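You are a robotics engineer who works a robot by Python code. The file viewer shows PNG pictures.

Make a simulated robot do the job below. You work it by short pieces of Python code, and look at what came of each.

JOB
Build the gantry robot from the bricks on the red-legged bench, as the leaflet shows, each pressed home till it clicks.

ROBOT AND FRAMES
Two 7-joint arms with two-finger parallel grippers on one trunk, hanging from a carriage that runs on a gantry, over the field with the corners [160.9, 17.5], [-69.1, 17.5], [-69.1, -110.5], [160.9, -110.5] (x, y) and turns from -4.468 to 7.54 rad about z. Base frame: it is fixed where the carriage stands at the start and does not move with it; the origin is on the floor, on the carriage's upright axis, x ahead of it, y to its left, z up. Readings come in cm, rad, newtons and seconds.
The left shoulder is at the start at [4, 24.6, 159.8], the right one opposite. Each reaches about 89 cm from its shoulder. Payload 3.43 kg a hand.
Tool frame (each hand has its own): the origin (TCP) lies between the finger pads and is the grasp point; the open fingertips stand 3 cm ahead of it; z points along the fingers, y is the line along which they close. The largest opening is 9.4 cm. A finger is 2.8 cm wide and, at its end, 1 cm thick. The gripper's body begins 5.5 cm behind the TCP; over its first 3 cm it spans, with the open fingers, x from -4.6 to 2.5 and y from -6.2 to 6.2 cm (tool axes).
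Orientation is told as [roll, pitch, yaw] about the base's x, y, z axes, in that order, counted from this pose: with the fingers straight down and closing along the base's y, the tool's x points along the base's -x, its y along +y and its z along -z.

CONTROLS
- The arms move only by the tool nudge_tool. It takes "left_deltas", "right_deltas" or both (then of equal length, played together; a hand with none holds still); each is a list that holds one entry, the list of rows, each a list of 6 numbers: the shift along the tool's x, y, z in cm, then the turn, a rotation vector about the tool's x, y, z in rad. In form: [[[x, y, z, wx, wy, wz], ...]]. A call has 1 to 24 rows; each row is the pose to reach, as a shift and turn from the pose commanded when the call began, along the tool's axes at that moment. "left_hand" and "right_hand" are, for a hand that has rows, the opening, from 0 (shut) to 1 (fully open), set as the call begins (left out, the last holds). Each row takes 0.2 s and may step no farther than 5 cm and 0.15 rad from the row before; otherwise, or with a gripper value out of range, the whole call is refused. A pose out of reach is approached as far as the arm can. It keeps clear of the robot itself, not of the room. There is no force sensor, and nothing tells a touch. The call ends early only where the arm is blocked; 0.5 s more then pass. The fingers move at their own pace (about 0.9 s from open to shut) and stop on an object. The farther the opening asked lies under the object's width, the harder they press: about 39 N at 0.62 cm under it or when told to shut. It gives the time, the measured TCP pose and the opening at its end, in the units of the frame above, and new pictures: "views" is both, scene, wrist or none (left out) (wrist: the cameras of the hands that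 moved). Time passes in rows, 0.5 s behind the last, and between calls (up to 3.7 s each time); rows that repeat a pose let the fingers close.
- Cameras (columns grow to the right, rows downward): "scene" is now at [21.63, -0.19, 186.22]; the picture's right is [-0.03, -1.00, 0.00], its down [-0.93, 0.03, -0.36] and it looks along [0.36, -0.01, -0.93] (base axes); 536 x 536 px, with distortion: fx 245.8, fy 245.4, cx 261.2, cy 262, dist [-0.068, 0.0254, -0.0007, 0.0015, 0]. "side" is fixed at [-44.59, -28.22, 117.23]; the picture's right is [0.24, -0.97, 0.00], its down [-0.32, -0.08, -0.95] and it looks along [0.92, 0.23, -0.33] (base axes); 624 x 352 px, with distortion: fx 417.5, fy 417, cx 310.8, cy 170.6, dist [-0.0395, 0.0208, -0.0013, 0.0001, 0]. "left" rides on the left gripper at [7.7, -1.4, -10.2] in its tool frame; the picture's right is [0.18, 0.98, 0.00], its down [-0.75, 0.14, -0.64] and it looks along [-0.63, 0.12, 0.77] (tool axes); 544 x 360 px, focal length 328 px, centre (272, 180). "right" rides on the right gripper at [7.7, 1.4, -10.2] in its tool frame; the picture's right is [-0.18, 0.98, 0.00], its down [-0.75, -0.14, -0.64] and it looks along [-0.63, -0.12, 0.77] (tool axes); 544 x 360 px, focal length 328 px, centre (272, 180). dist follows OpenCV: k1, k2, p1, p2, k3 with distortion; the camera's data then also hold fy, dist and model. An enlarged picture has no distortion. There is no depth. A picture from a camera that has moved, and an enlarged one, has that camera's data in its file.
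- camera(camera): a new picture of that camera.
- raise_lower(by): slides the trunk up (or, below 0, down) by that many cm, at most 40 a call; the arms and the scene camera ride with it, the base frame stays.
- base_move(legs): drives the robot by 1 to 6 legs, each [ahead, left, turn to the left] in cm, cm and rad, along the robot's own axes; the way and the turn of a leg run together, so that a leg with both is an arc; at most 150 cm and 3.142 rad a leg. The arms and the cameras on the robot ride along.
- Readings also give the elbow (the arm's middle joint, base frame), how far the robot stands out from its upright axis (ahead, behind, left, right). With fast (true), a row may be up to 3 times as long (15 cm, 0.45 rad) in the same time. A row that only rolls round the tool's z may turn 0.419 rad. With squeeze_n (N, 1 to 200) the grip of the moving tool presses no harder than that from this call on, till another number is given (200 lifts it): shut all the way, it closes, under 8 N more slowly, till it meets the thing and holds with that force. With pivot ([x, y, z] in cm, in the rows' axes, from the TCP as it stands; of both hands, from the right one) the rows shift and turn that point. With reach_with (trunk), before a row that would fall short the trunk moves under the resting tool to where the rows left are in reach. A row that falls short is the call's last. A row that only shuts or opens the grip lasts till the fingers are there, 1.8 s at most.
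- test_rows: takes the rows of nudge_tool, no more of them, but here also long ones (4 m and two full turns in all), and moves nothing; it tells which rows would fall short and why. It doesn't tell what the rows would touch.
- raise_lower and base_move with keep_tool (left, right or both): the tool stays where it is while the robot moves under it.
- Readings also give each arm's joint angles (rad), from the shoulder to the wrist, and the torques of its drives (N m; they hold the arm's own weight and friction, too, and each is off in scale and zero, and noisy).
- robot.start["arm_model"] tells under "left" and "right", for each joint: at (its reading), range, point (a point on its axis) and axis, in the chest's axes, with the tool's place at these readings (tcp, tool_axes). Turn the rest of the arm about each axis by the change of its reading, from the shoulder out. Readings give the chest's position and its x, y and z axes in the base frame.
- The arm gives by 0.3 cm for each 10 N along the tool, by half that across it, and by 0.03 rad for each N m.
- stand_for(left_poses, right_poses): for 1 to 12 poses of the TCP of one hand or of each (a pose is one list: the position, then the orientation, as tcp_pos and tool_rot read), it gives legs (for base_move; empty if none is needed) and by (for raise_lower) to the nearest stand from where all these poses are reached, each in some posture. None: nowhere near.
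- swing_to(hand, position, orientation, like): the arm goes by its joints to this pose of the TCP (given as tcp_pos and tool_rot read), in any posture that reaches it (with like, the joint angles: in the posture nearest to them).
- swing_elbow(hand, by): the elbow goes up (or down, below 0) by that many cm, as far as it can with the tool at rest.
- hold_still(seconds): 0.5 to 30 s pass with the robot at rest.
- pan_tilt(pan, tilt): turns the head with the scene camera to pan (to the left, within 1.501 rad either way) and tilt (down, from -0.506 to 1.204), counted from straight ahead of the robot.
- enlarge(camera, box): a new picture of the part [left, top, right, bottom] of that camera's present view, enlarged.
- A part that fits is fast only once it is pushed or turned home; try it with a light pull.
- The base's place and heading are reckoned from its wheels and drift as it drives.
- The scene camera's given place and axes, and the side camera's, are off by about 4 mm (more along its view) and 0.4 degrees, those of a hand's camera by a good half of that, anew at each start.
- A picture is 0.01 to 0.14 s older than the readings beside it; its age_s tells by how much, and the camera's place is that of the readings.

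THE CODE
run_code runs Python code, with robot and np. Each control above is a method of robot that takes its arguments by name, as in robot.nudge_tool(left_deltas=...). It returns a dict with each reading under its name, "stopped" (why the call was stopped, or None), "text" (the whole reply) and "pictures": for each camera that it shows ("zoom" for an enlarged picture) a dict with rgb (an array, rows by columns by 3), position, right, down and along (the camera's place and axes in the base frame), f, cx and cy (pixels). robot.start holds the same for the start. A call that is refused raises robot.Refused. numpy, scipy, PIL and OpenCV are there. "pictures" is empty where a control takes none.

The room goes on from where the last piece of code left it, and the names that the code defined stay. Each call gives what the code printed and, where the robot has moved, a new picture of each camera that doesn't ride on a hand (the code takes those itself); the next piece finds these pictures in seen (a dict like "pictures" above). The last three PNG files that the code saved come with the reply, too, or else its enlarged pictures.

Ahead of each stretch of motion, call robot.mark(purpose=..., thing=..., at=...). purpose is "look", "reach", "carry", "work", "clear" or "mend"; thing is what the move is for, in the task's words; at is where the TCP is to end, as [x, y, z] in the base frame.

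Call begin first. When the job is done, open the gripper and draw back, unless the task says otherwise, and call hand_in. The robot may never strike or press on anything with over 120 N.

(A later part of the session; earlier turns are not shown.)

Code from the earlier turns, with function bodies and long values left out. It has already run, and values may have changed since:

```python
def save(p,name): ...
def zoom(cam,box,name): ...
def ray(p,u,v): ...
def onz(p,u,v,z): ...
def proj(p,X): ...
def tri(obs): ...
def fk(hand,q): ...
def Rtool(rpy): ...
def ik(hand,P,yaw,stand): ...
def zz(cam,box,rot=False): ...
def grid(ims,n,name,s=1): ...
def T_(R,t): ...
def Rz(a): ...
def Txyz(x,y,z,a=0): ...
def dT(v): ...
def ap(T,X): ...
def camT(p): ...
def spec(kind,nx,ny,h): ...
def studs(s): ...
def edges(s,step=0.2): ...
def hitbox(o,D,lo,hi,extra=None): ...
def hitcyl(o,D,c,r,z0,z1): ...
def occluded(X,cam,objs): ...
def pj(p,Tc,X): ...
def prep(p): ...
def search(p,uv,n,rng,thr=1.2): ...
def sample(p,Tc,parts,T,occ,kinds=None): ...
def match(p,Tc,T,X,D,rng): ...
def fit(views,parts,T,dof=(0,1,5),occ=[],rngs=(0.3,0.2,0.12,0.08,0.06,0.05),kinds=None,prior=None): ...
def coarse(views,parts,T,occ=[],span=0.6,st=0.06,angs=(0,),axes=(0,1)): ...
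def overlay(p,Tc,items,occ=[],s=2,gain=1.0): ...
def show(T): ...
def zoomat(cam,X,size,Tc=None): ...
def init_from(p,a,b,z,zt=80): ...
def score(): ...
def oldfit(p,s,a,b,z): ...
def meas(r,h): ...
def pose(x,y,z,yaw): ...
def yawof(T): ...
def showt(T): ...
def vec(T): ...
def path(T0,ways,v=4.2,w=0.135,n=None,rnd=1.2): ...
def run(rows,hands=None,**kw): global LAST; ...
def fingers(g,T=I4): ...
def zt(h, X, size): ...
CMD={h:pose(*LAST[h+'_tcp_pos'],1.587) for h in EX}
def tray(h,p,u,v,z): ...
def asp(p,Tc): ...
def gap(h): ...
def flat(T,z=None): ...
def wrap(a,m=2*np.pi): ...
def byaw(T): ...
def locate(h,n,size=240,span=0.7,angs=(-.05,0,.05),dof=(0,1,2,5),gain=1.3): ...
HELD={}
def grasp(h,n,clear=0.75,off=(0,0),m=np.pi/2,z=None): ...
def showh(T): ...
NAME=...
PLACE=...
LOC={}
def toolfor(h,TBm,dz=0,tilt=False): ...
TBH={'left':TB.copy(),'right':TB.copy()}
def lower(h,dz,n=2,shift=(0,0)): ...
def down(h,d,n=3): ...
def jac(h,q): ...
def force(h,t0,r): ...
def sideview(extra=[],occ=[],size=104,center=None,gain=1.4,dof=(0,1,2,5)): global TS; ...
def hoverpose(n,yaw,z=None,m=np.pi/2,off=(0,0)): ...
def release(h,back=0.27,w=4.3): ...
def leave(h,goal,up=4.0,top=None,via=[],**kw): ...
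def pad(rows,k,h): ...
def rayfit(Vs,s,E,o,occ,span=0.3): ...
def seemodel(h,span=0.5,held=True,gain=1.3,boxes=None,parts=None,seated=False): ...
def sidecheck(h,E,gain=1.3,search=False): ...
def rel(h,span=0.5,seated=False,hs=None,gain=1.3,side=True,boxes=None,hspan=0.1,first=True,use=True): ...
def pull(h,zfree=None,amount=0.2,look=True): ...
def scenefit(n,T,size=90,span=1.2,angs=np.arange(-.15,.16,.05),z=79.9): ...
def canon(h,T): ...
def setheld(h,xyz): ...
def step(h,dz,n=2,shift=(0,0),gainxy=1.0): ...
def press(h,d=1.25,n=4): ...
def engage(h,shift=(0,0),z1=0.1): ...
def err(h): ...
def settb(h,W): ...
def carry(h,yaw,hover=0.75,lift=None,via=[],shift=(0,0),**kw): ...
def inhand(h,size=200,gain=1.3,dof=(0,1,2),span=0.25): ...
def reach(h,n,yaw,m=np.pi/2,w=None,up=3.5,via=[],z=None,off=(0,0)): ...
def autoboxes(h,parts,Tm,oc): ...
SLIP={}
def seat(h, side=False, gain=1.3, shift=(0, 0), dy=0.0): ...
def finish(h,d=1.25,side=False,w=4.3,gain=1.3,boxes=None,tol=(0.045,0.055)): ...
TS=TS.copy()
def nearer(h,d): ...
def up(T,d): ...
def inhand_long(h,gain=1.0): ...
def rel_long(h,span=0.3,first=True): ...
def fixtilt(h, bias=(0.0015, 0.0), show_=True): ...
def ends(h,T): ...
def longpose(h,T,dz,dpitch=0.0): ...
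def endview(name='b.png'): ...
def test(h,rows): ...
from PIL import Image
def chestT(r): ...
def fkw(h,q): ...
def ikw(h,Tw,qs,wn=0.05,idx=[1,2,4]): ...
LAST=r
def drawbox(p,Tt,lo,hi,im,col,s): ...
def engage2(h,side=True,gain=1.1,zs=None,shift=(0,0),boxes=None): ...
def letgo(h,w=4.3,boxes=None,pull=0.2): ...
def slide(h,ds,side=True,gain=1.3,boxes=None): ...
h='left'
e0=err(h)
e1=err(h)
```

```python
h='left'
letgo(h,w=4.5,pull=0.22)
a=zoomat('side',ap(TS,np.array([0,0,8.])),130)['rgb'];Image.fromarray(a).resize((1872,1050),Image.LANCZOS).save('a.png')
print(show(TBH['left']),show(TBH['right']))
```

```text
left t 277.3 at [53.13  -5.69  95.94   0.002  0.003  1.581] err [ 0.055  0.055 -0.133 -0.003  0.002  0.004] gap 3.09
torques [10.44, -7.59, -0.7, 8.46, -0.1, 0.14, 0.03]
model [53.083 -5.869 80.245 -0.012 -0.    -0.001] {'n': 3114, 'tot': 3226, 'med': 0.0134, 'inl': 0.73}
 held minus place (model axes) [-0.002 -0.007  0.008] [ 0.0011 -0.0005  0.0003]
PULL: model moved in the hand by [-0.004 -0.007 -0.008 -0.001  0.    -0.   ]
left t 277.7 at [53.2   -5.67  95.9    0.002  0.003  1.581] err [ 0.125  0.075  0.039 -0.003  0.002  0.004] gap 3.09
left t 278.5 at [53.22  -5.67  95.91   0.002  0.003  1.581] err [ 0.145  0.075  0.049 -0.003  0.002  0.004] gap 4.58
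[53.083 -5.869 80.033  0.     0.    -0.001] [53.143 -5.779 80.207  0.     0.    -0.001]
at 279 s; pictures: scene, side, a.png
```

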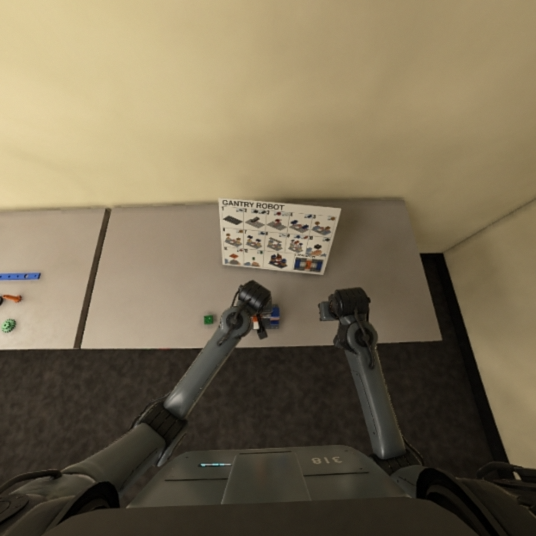

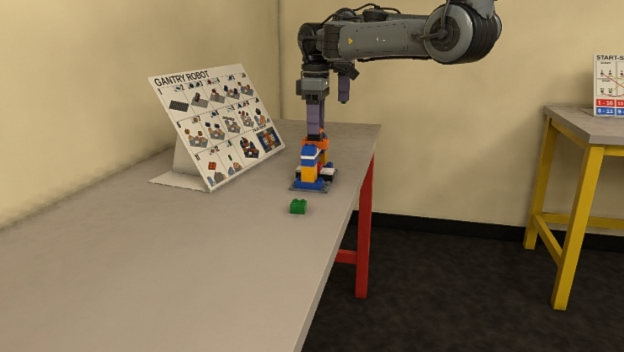

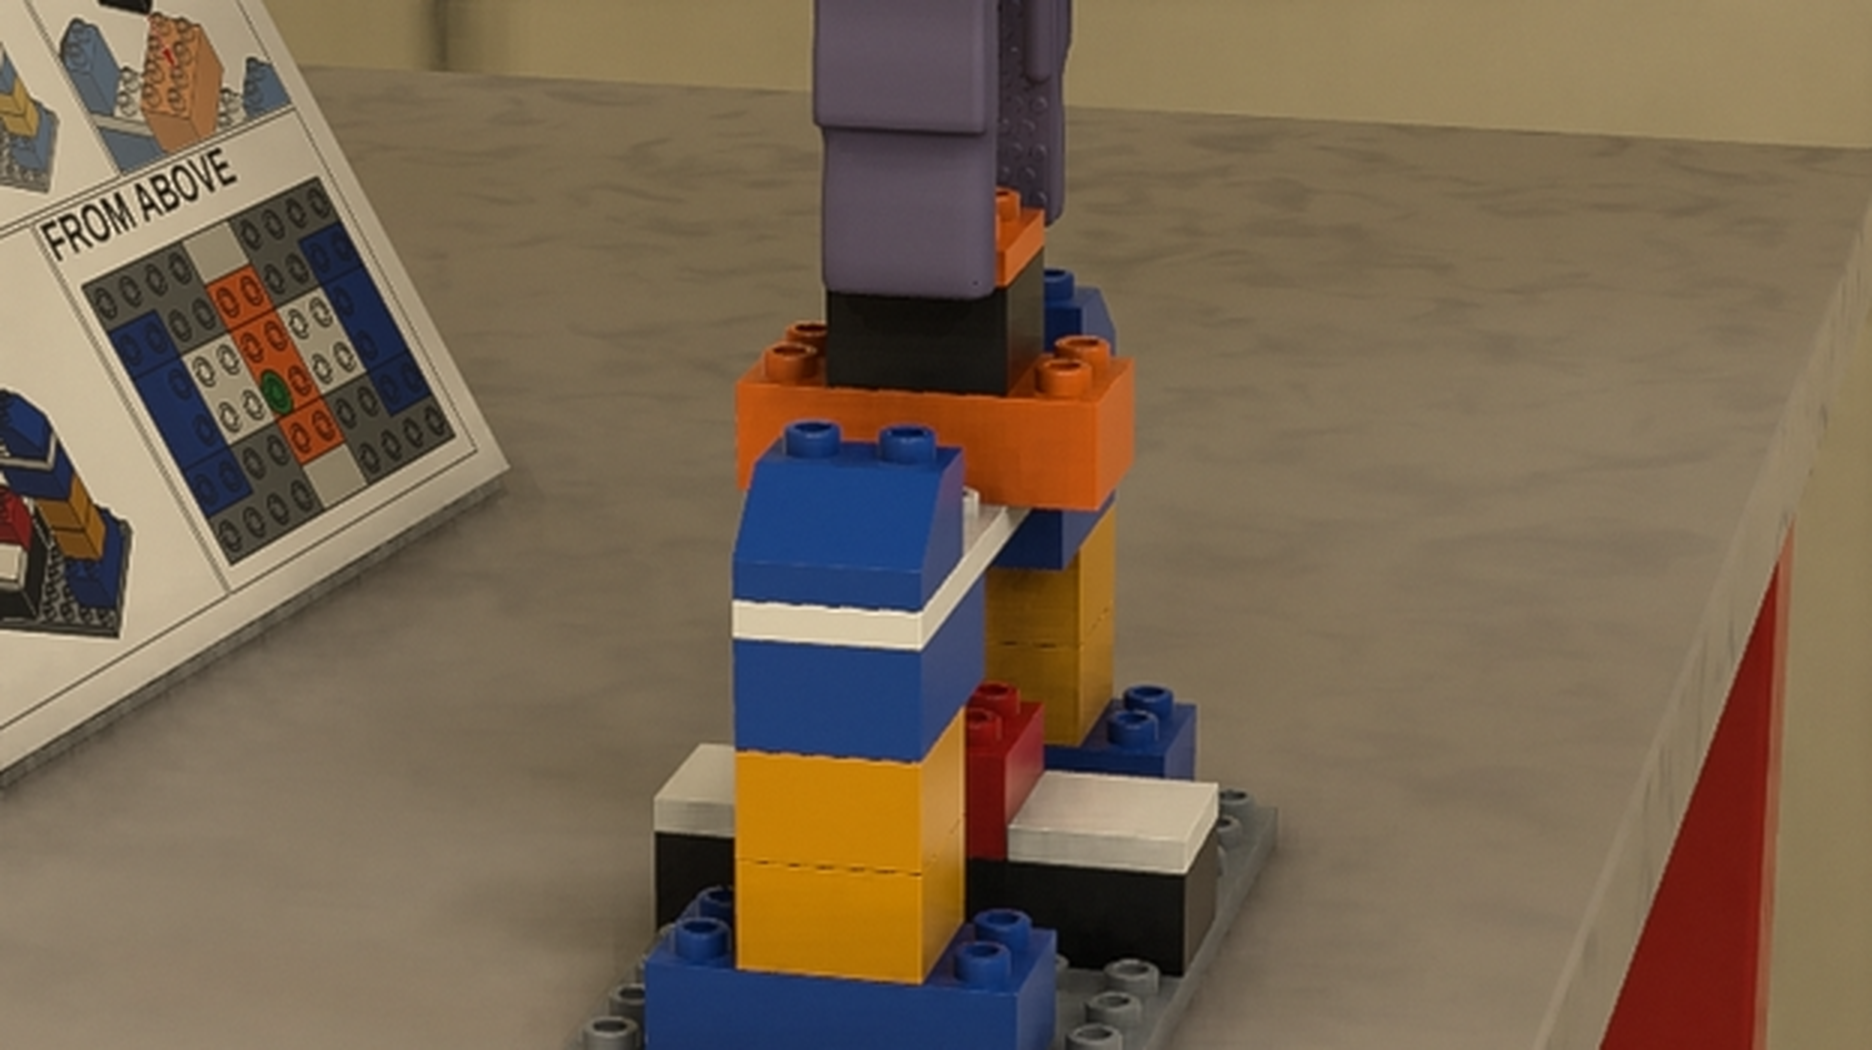

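```python
C=chestT(LAST)
park=pose(28,-20,101,np.pi/2)
print(ikw('left',park,np.array(LAST['left_joint angles']))[0].round(2))
rows=leave('left',park,up=3.5);t=test('left',rows);print(t);assert 'every row' in t
robot.mark(purpose='clear',thing=NAME['op'],at=[28.,-20.,101.])
run({'left':rows},{'left':0.6})
h='right';TBH[h]=Txyz(53.08,-5.5,80.15,0.0)
im=inhand(h,size=150,gain=1.5,span=0.1)
n,Th=HELD[h];LOC[n]=Txyz(*PLACE[n][:3],0)
best=min(range(4),key=lambda k:(LOC.__setitem__(n,Txyz(*PLACE[n][:3],k*np.pi/2)),abs(wrap(yawof(toolfor(h,TBH[h]))-np.pi/2)))[1]);LOC[n]=Txyz(*PLACE[n][:3],best*np.pi/2)
goal=toolfor(h,TBH[h],1.15);print(showt(goal))
b=up(goal,1.6);b[0,3]+=0.9
rows=path(CMD[h],[b,up(goal,0.9)])+[up(goal,0.45),up(goal,0.12),goal];t=test(h,rows);print(t,len(rows));assert 'every row' in t
robot.mark(purpose='carry',thing=NAME[n],at=[float(v) for v in toolfor(h,TBH[h])[:3,3]])
run({h:rows});print(LAST['right_joint angles'])
E=rel(h,span=0.4,side=True,use=False,gain=1.4,hs=150)
```

```text
[-0.65 -0.    0.02  2.27  0.23 -1.62 -0.27]
every row is in reach
left t 280.9 at [ 27.96  -20.08  100.89    0.      0.      1.574] err [-0.04  -0.08  -0.11   0.     0.     0.003] gap 5.68
cyl in hand [ 0.054 -0.021  3.844] {'n': 56, 'tot': 59, 'med': 0.0061, 'inl': 0.73} | free fit [ 0.019 -0.025  3.928 -0.007  0.014  0.017]
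[52.259 -6.246 98.584  0.     0.     1.571]
every row is in reach 11
right t 283.4 at [52.22  -6.38  98.46   0.     0.     1.576] err [-0.039 -0.134 -0.124  0.     0.     0.005] gap 1.44
[0.052, -0.028, -0.757, 1.621, 0.136, -1.681, 0.634]
cyl in hand [ 0.062 -0.023  3.832] {'n': 56, 'tot': 59, 'med': 0.0085, 'inl': 0.69} | free fit [ 0.096 -0.018  3.751  0.004 -0.011 -0.009]
model [53.119 -5.515 80.21  -0.007  0.004  0.001] {'n': 3914, 'tot': 4054, 'med': 0.0133, 'inl': 0.77}
 held minus place (model axes) [-0.097 -0.097  1.092] [ 0.0073 -0.004  -0.0008]
 side model [53.749 -4.836 79.625  0.     0.     0.005] {'n': 1685, 'tot': 1758, 'med': 0.025, 'inl': 0.48}
 side view would shift by [-0.022 -0.135  0.233] 17 [16.2 18.  11.4  4.   2.9  4.7  6.6  6.5  4.8  6.   7.3  7.7  8.6]
 FINAL held minus place [-0.097 -0.097  1.092] in hand [ 0.062 -0.023  3.832 -0.     0.     0.   ]
at 283 s; pictures: scene, side, a.png
```

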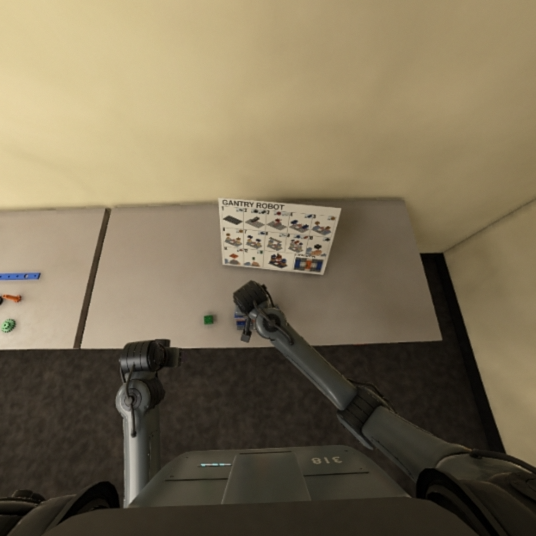

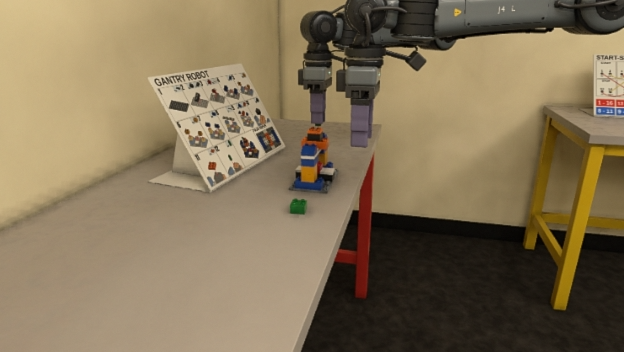

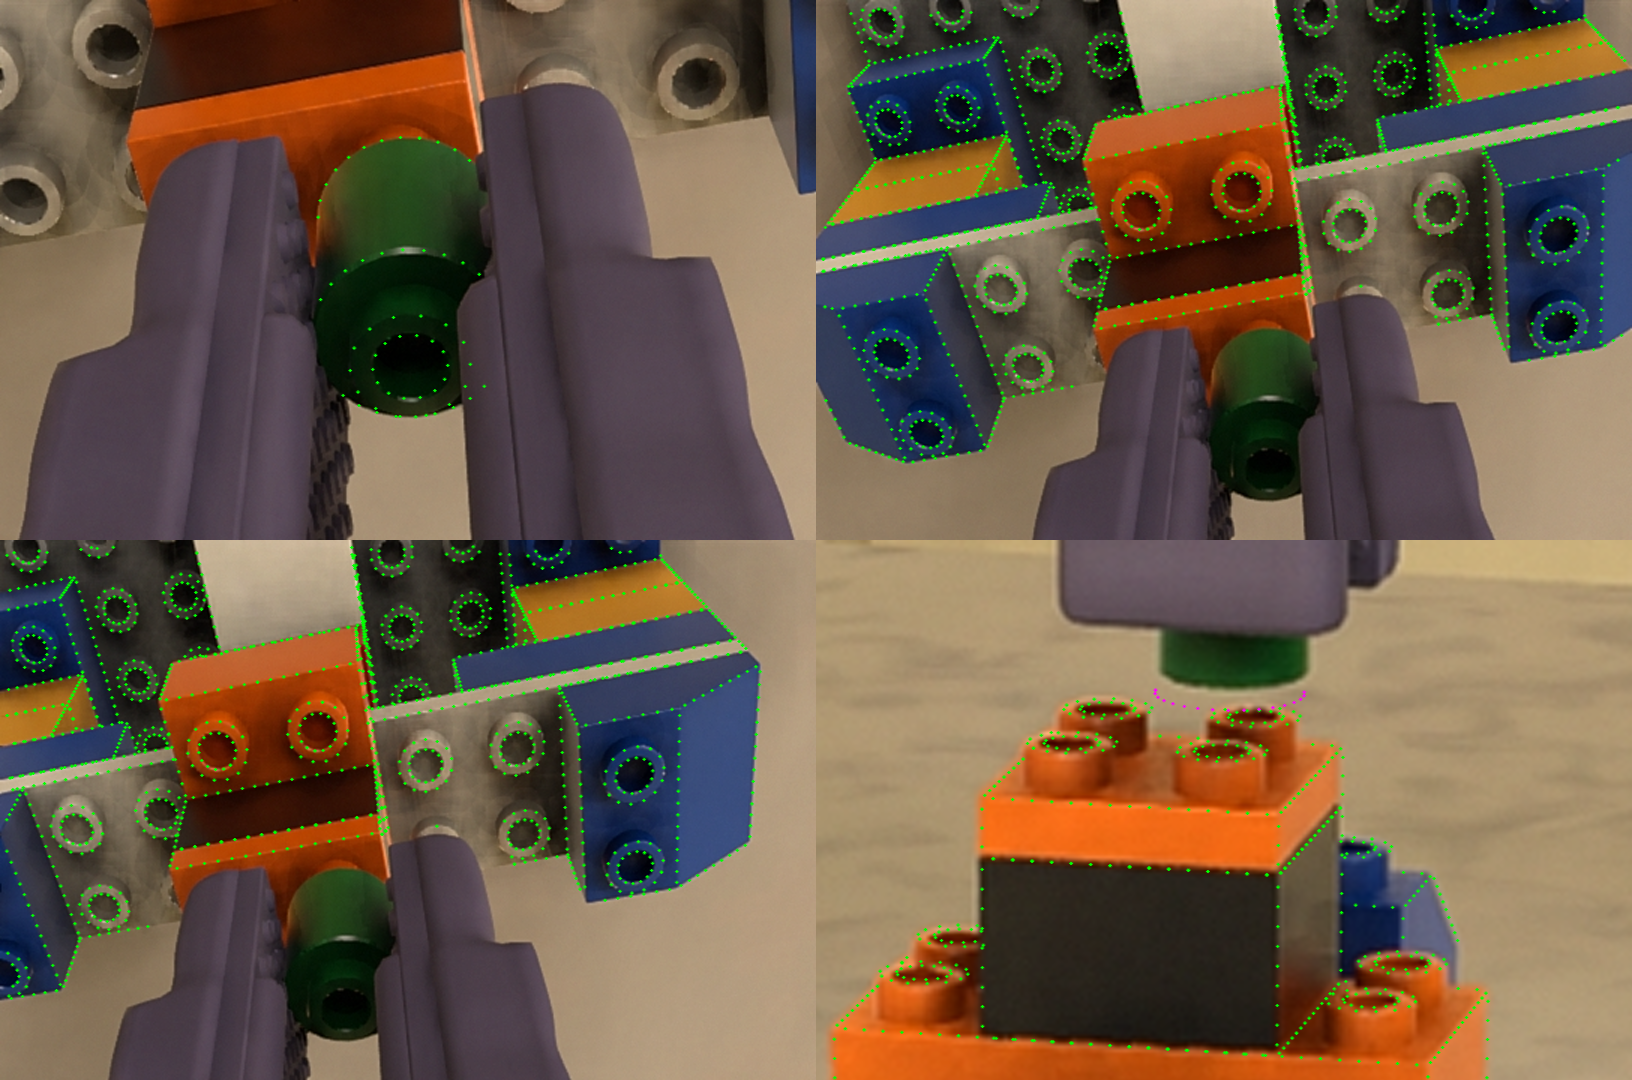

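```python
h='right';nearer(h,0.165);print(err(h))
step(h,0.53,n=3);E=rel(h,span=0.2,first=False,side=True,gain=1.4,hs=150)
```

```text
[-0.10978036 -0.17986116  1.23454324]
step [ 0.107  0.175 -0.706] 0.0008
right t 284.3 at [52.29  -6.31  97.73  -0.002  0.     1.576] err [-0.075 -0.239 -0.148  0.    -0.002  0.004] gap 1.44
force [-1.  -0.   0.4]
model [53.081 -5.481 80.174 -0.007  0.004  0.001] {'n': 3827, 'tot': 3980, 'med': 0.0127, 'inl': 0.77}
 held minus place (model axes) [ 0.032 -0.03   0.566] [ 0.007  -0.0044 -0.0006]
 slip in the fingers [ 0.006 -0.002  0.   ] {'n': 55, 'tot': 59, 'med': 0.0118, 'inl': 0.73}
 side model [53.749 -4.837 79.628  0.     0.     0.005] {'n': 1619, 'tot': 1682, 'med': 0.025, 'inl': 0.48}
 side view would shift by [ 0.004  0.025 -0.043] 17 [ 3.1  3.8  5.2  7.6  9.8  9.1  9.3 10.5  9.1  6.7  5.2  3.7  2.6]
 FINAL held minus place [ 0.032 -0.03   0.566] in hand [ 0.143 -0.01   3.689 -0.     0.     0.   ]
at 284 s; pictures: scene, side, a.png
```

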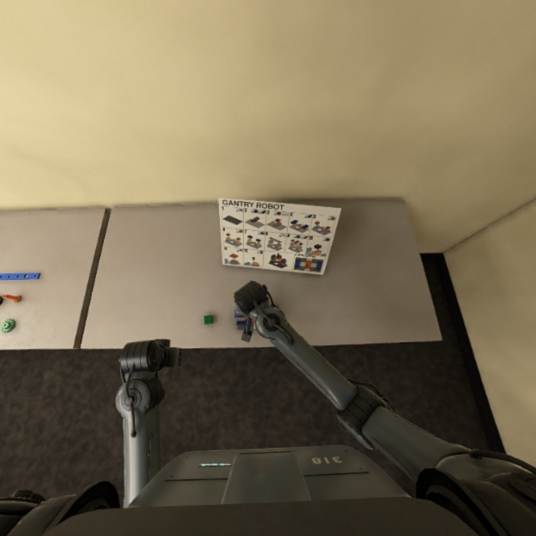

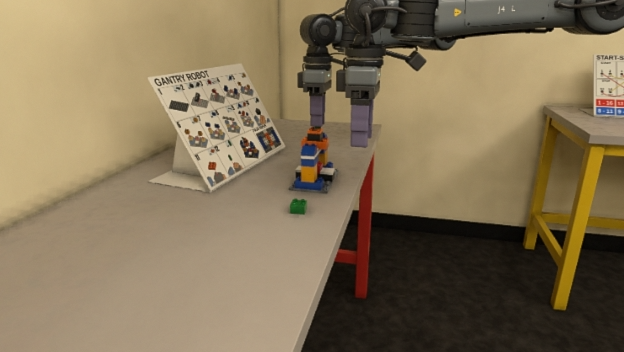

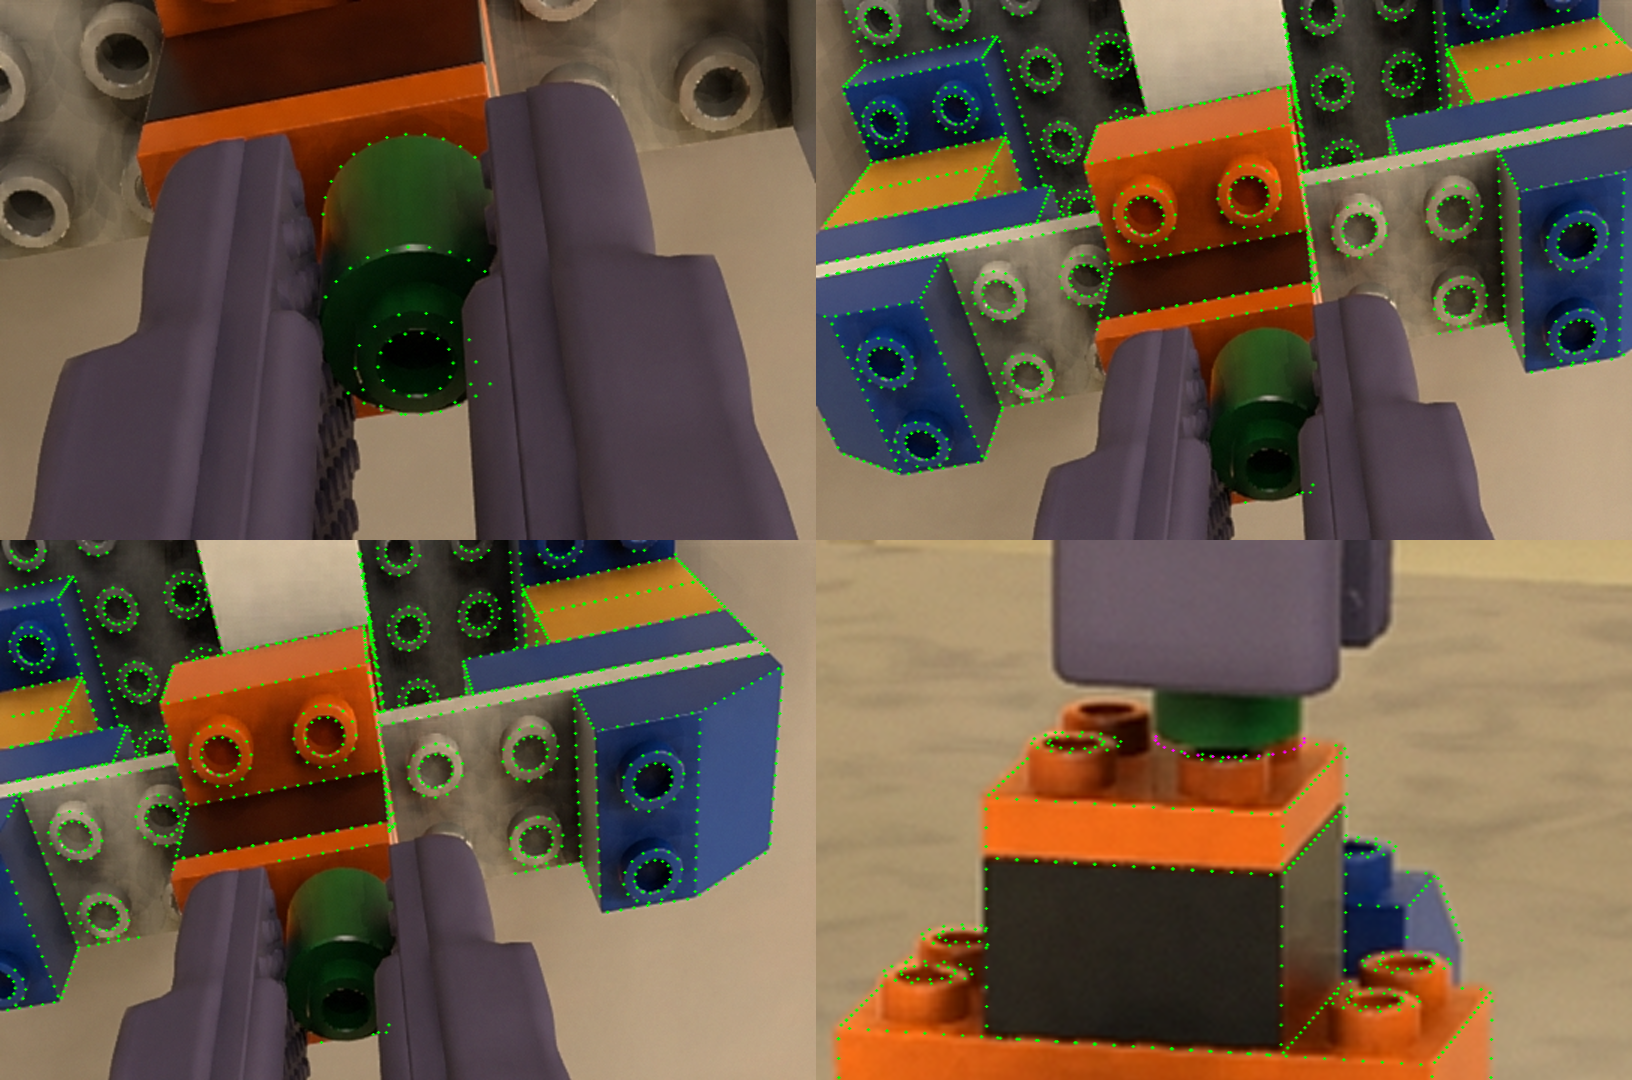

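```python
h='right'
E=engage2(h,gain=1.4,zs=(0.44,0.26),shift=(-0.005,-0.01))
```

```text
engage [-0.038  0.018 -0.306]
right t 284.9 at [52.29  -6.22  97.57   0.     0.     1.576] err [-0.037 -0.167 -0.001  0.     0.     0.004] gap 1.44
force [ 1.9 -0.5 -5.7]
model [53.169 -5.51  80.035 -0.008  0.003  0.002] {'n': 3807, 'tot': 3961, 'med': 0.0131, 'inl': 0.75}
 held minus place (model axes) [-0.081  0.01   0.399] [ 0.0077 -0.0035 -0.0005]
 slip in the fingers [0.002 0.002 0.   ] {'n': 55, 'tot': 59, 'med': 0.0122, 'inl': 0.76}
 side model [53.749 -4.836 79.627  0.     0.     0.005] {'n': 1605, 'tot': 1667, 'med': 0.0253, 'inl': 0.48}
 side view would shift by [-0.006 -0.035  0.06 ] 17 [3.4 3.7 5.  7.2 9.4 9.9 7.4 4.6 3.  2.2 2.2 2.3 3.1]
 FINAL held minus place [-0.081  0.01   0.399] in hand [ 0.143 -0.01   3.689 -0.     0.     0.   ]
at 285 s; pictures: scene, side, a.png
```

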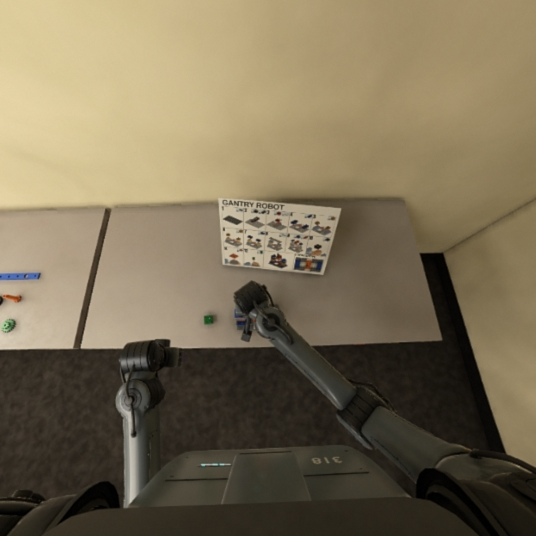

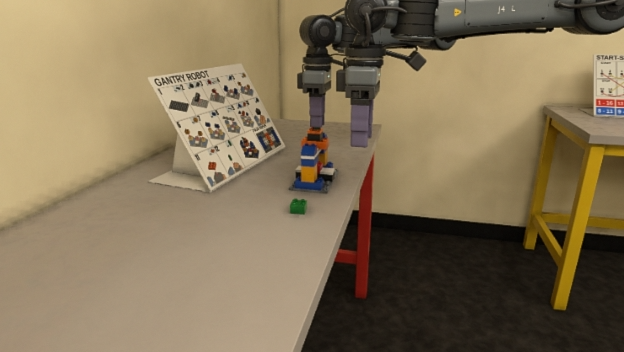

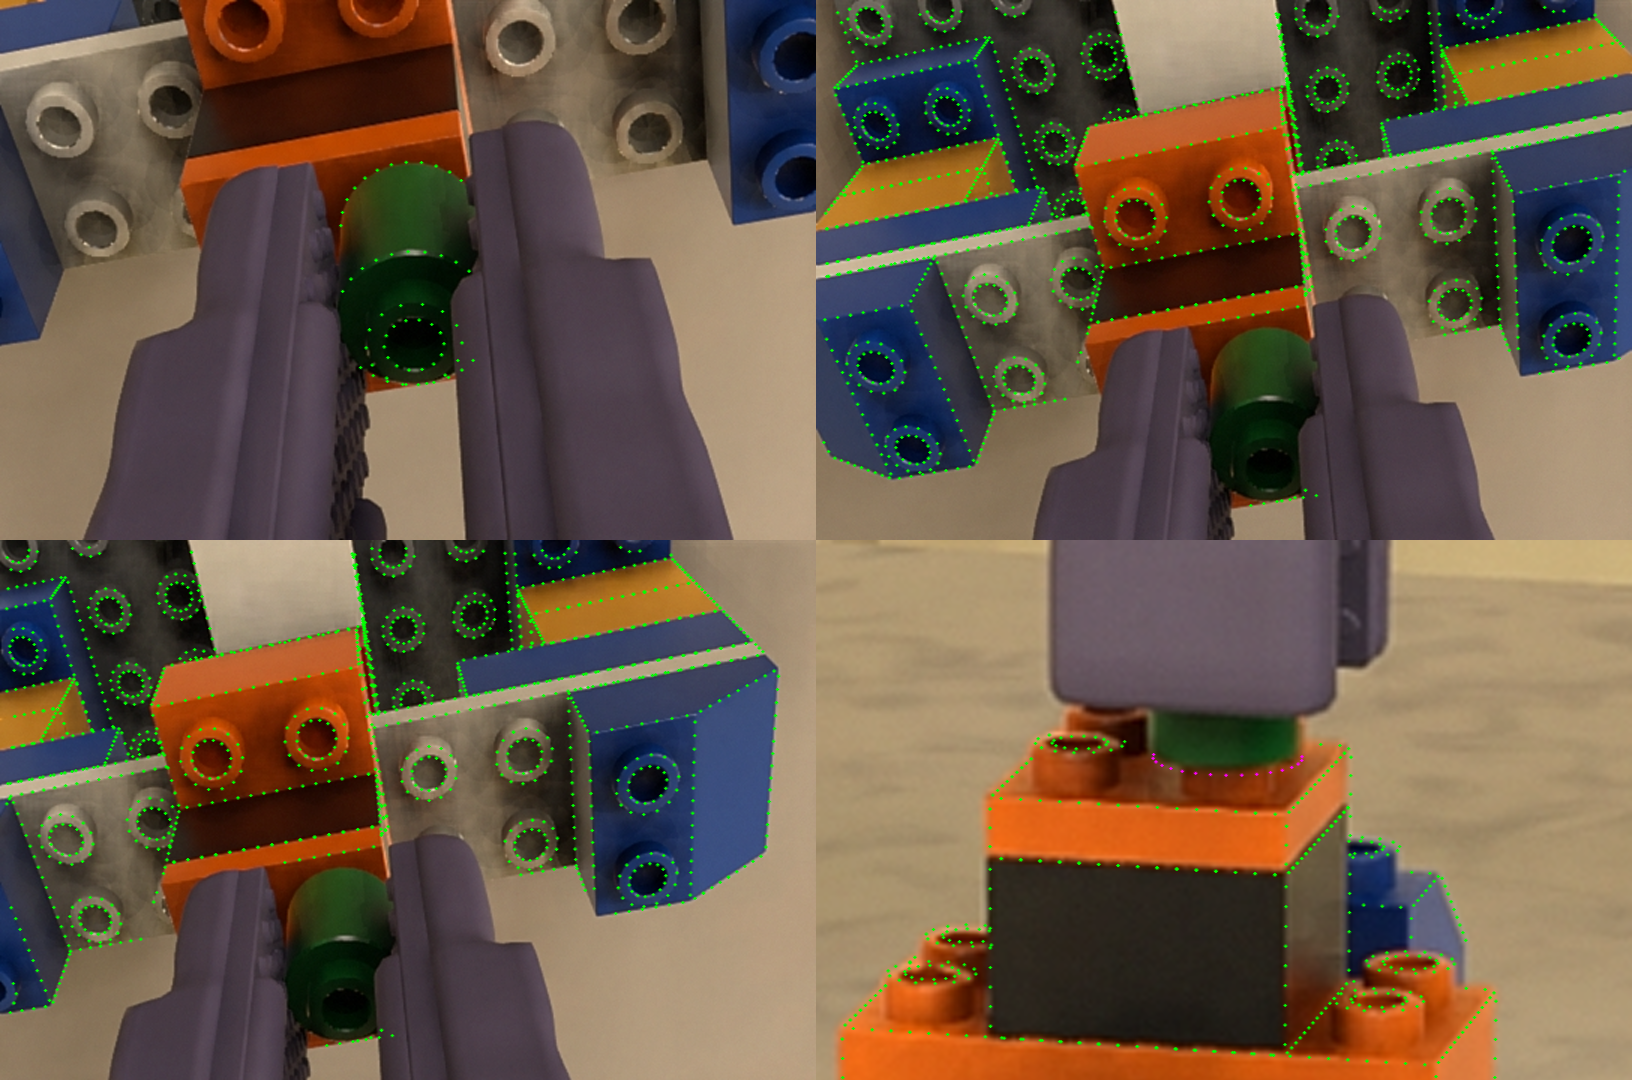

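```python
h='right'
robot.mark(purpose='mend',thing=NAME['cyl'],at=[float(v) for v in CMD[h][:3,3]+[.045,-.01,0]])
E=slide(h,[(0.03,-0.005,0.1),(0.045,-0.01,0.11),(0.045,-0.01,0.0)],gain=1.4)
```

```text
right t 285.6 at [52.32  -6.21  97.57   0.     0.     1.576] err [-0.052 -0.147 -0.001  0.     0.     0.004] gap 1.44
force [ 0.  -2.1 -2.7]
model [53.199 -5.539 80.037 -0.008  0.002  0.002] {'n': 3805, 'tot': 3952, 'med': 0.0131, 'inl': 0.76}
 held minus place (model axes) [-0.052  0.027  0.398] [ 0.0077 -0.0024 -0.0004]
 slip in the fingers [0.003 0.003 0.   ] {'n': 54, 'tot': 59, 'med': 0.0126, 'inl': 0.75}
 side model [53.749 -4.836 79.629  0.     0.     0.005] {'n': 1606, 'tot': 1668, 'med': 0.0243, 'inl': 0.49}
 side view would shift by [-0.006 -0.035  0.06 ] 17 [ 3.4  3.7  5.1  7.5  9.8 10.3  8.1  5.2  3.1  2.1  2.2  2.2  2.9]
 FINAL held minus place [-0.052  0.027  0.398] in hand [ 0.143 -0.01   3.689 -0.     0.     0.   ]
at 286 s; pictures: scene, side, a.png
```

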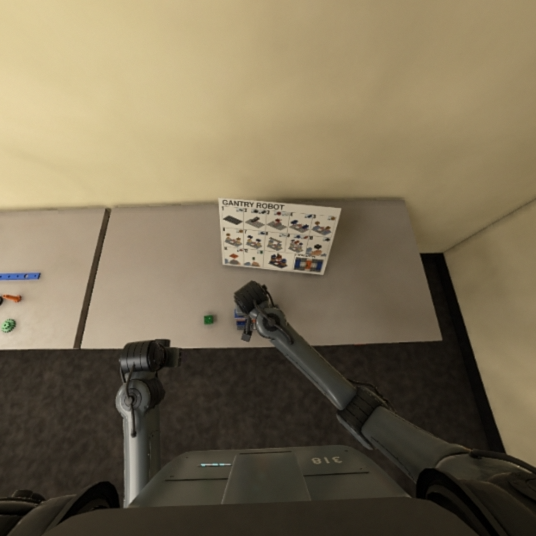

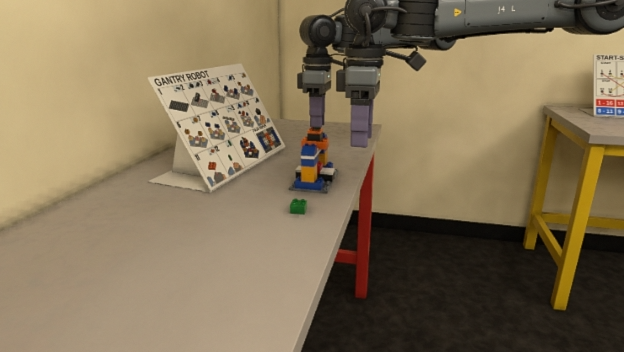

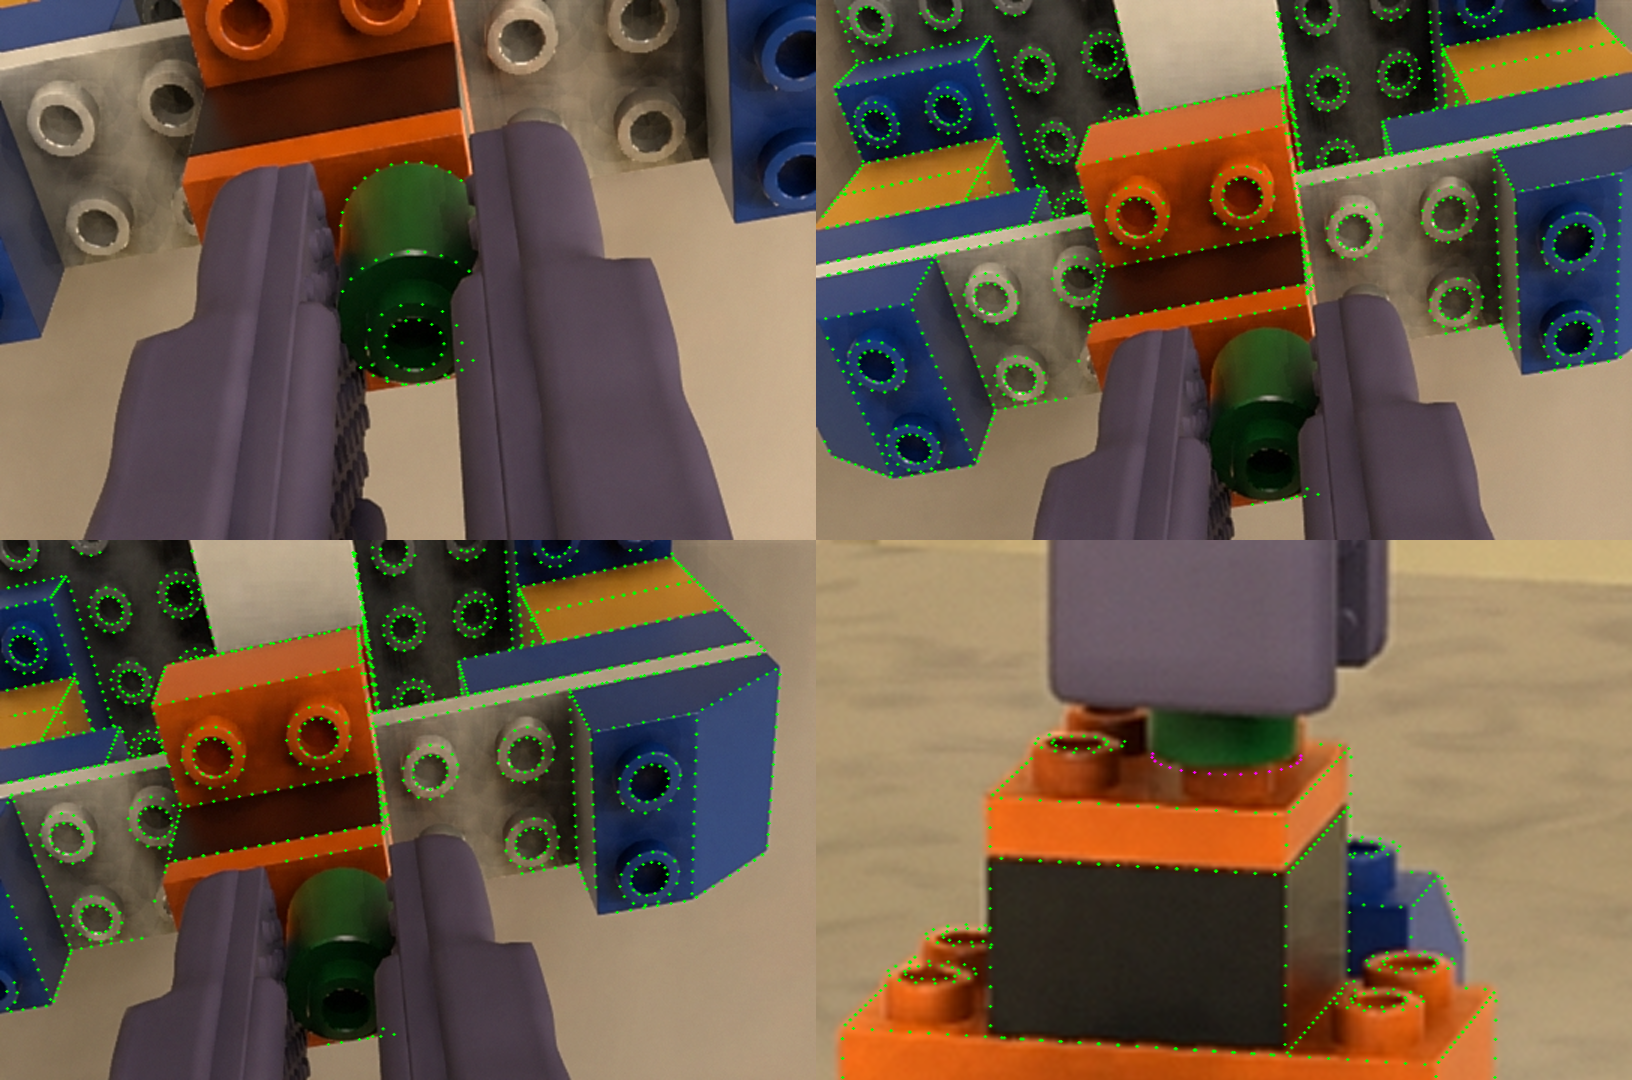

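```python
h='right'
E=slide(h,[(0.04,-0.025,0.1),(0.06,-0.035,0.1),(0.06,-0.035,-0.02)],gain=1.4)
```

```text
right t 286.5 at [52.41  -6.4   97.5    0.     0.     1.576] err [-0.022 -0.302 -0.051  0.     0.     0.004] gap 1.44
force [-0.3 -1.1 -1.9]
model [53.18  -5.563 80.103 -0.009  0.003  0.004] {'n': 3830, 'tot': 3964, 'med': 0.0131, 'inl': 0.76}
 held minus place (model axes) [0.015 0.006 0.311] [ 0.0086 -0.0032 -0.0022]
 slip in the fingers [0.007 0.008 0.   ] {'n': 56, 'tot': 59, 'med': 0.0127, 'inl': 0.8}
 side model [53.75  -4.88  79.636  0.     0.     0.007] {'n': 1585, 'tot': 1654, 'med': 0.0253, 'inl': 0.47}
 side view would shift by [-0.006 -0.035  0.06 ] 17 [3.5 3.7 5.2 7.4 9.6 9.6 6.5 3.7 2.5 2.  2.8 3.6 6.3]
 FINAL held minus place [0.015 0.006 0.311] in hand [ 0.143 -0.01   3.689 -0.     0.     0.   ]
at 286 s; pictures: scene, side, a.png
```

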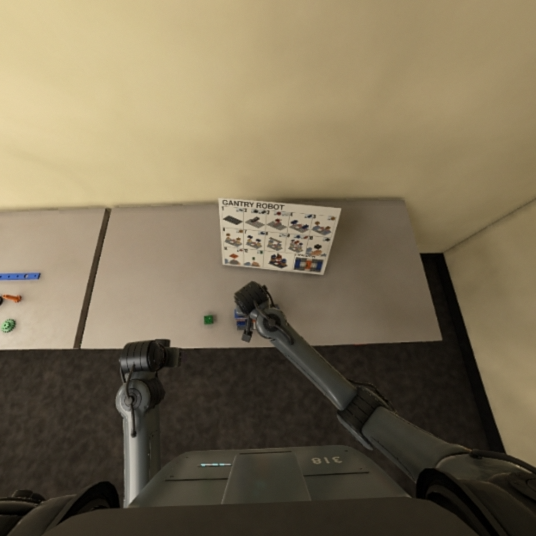

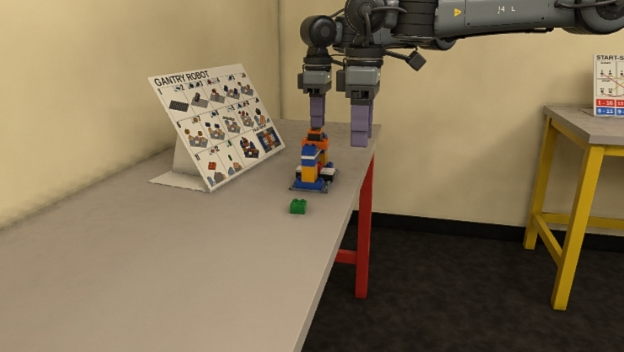

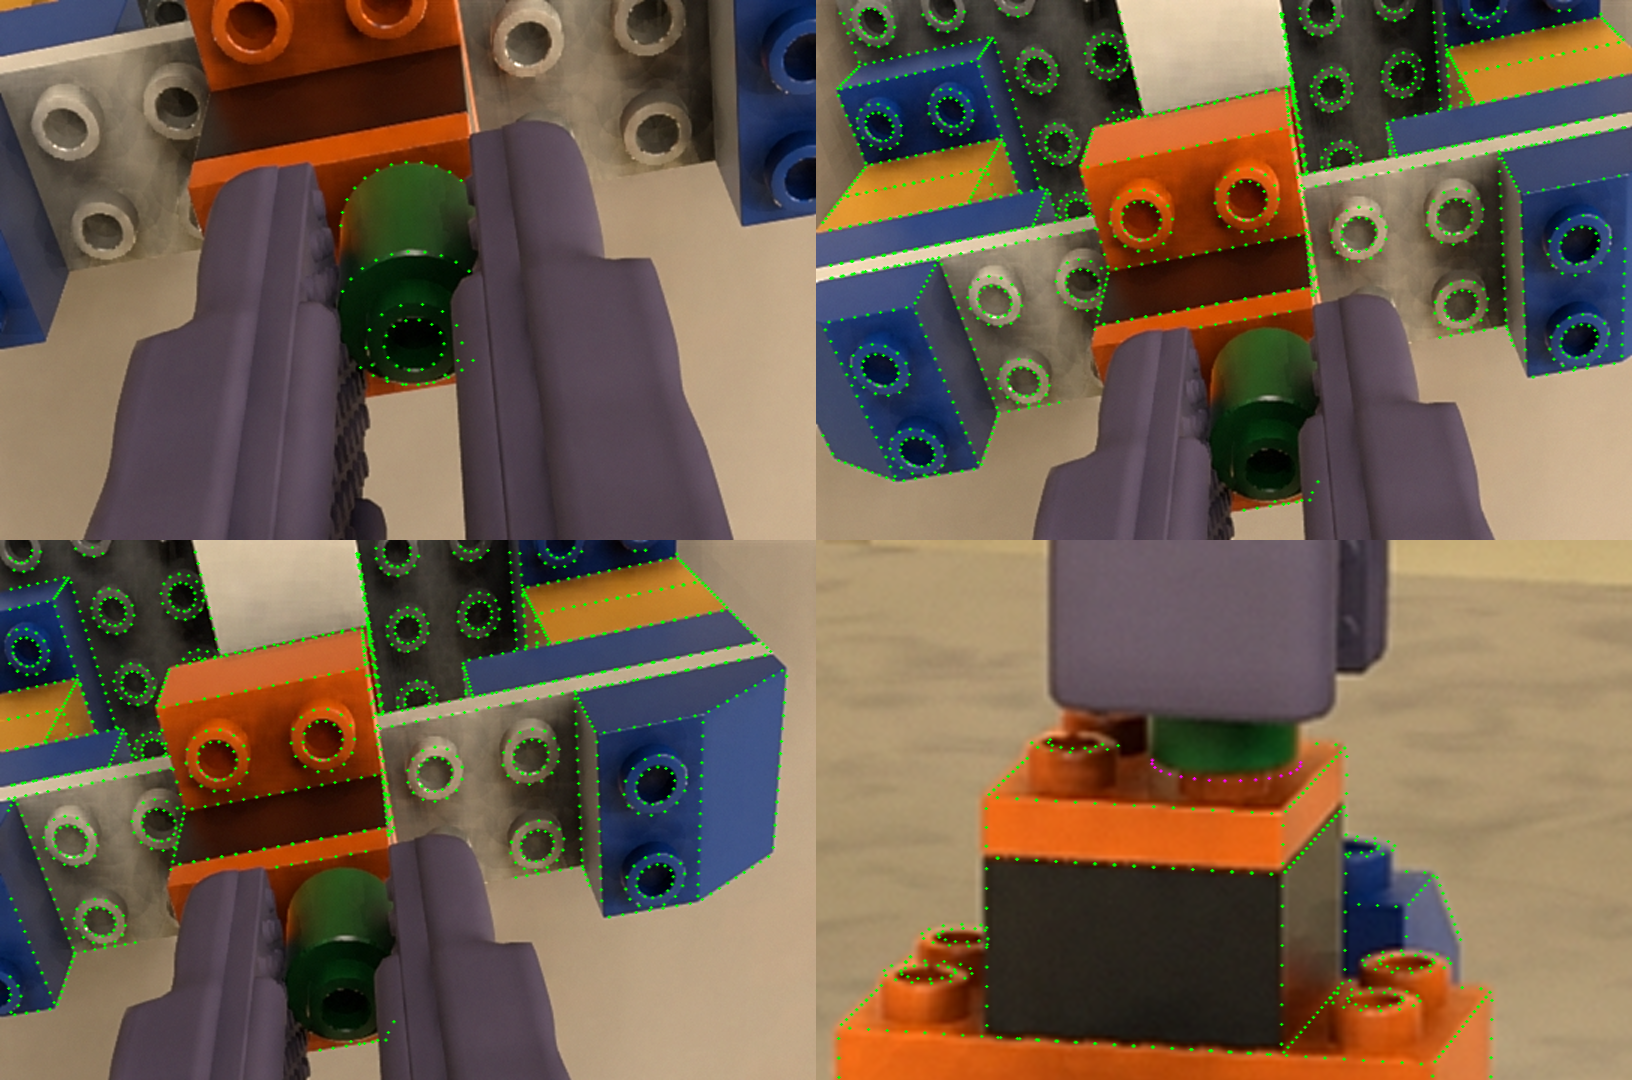

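```python
h='right';e0=err(h)
press(h,0.92);E=rel(h,span=0.15,first=False,side=True,gain=1.4);e1=err(h);print('DROP',round(e0[2]-e1[2],3),SLIP[h])
```

```text
right t 287.5 at [52.35  -6.19  97.19  -0.001  0.003  1.576] err [-0.082 -0.092  0.559 -0.003 -0.001  0.004] gap 1.44
torques [6.29, -2.17, 1.44, 2.87, -0.17, 0.98, 0.03]
force [  5.7   1.7 -20.8]
model [53.194 -5.527 79.519 -0.005  0.002  0.003] {'n': 3646, 'tot': 3801, 'med': 0.0128, 'inl': 0.77}
 held minus place (model axes) [ 0.016  0.015 -0.022] [ 0.0055 -0.0023 -0.0012]
 slip in the fingers [0.007 0.007 0.   ] {'n': 43, 'tot': 47, 'med': 0.0149, 'inl': 0.7}
 side model [53.75  -4.877 79.646  0.     0.     0.007] {'n': 1576, 'tot': 1647, 'med': 0.0252, 'inl': 0.48}
 side view would shift by 0 0 [-0. -0. -0. -0. -0. -0.  0.  0.  0.  0.  0.  0.  0.]
 FINAL held minus place [ 0.016  0.015 -0.022] in hand [ 0.143 -0.01   3.689 -0.     0.     0.   ]
DROP 0.333 (np.float64(0.009732637283724645), 0.7)
at 288 s; pictures: scene, side, a.png
```

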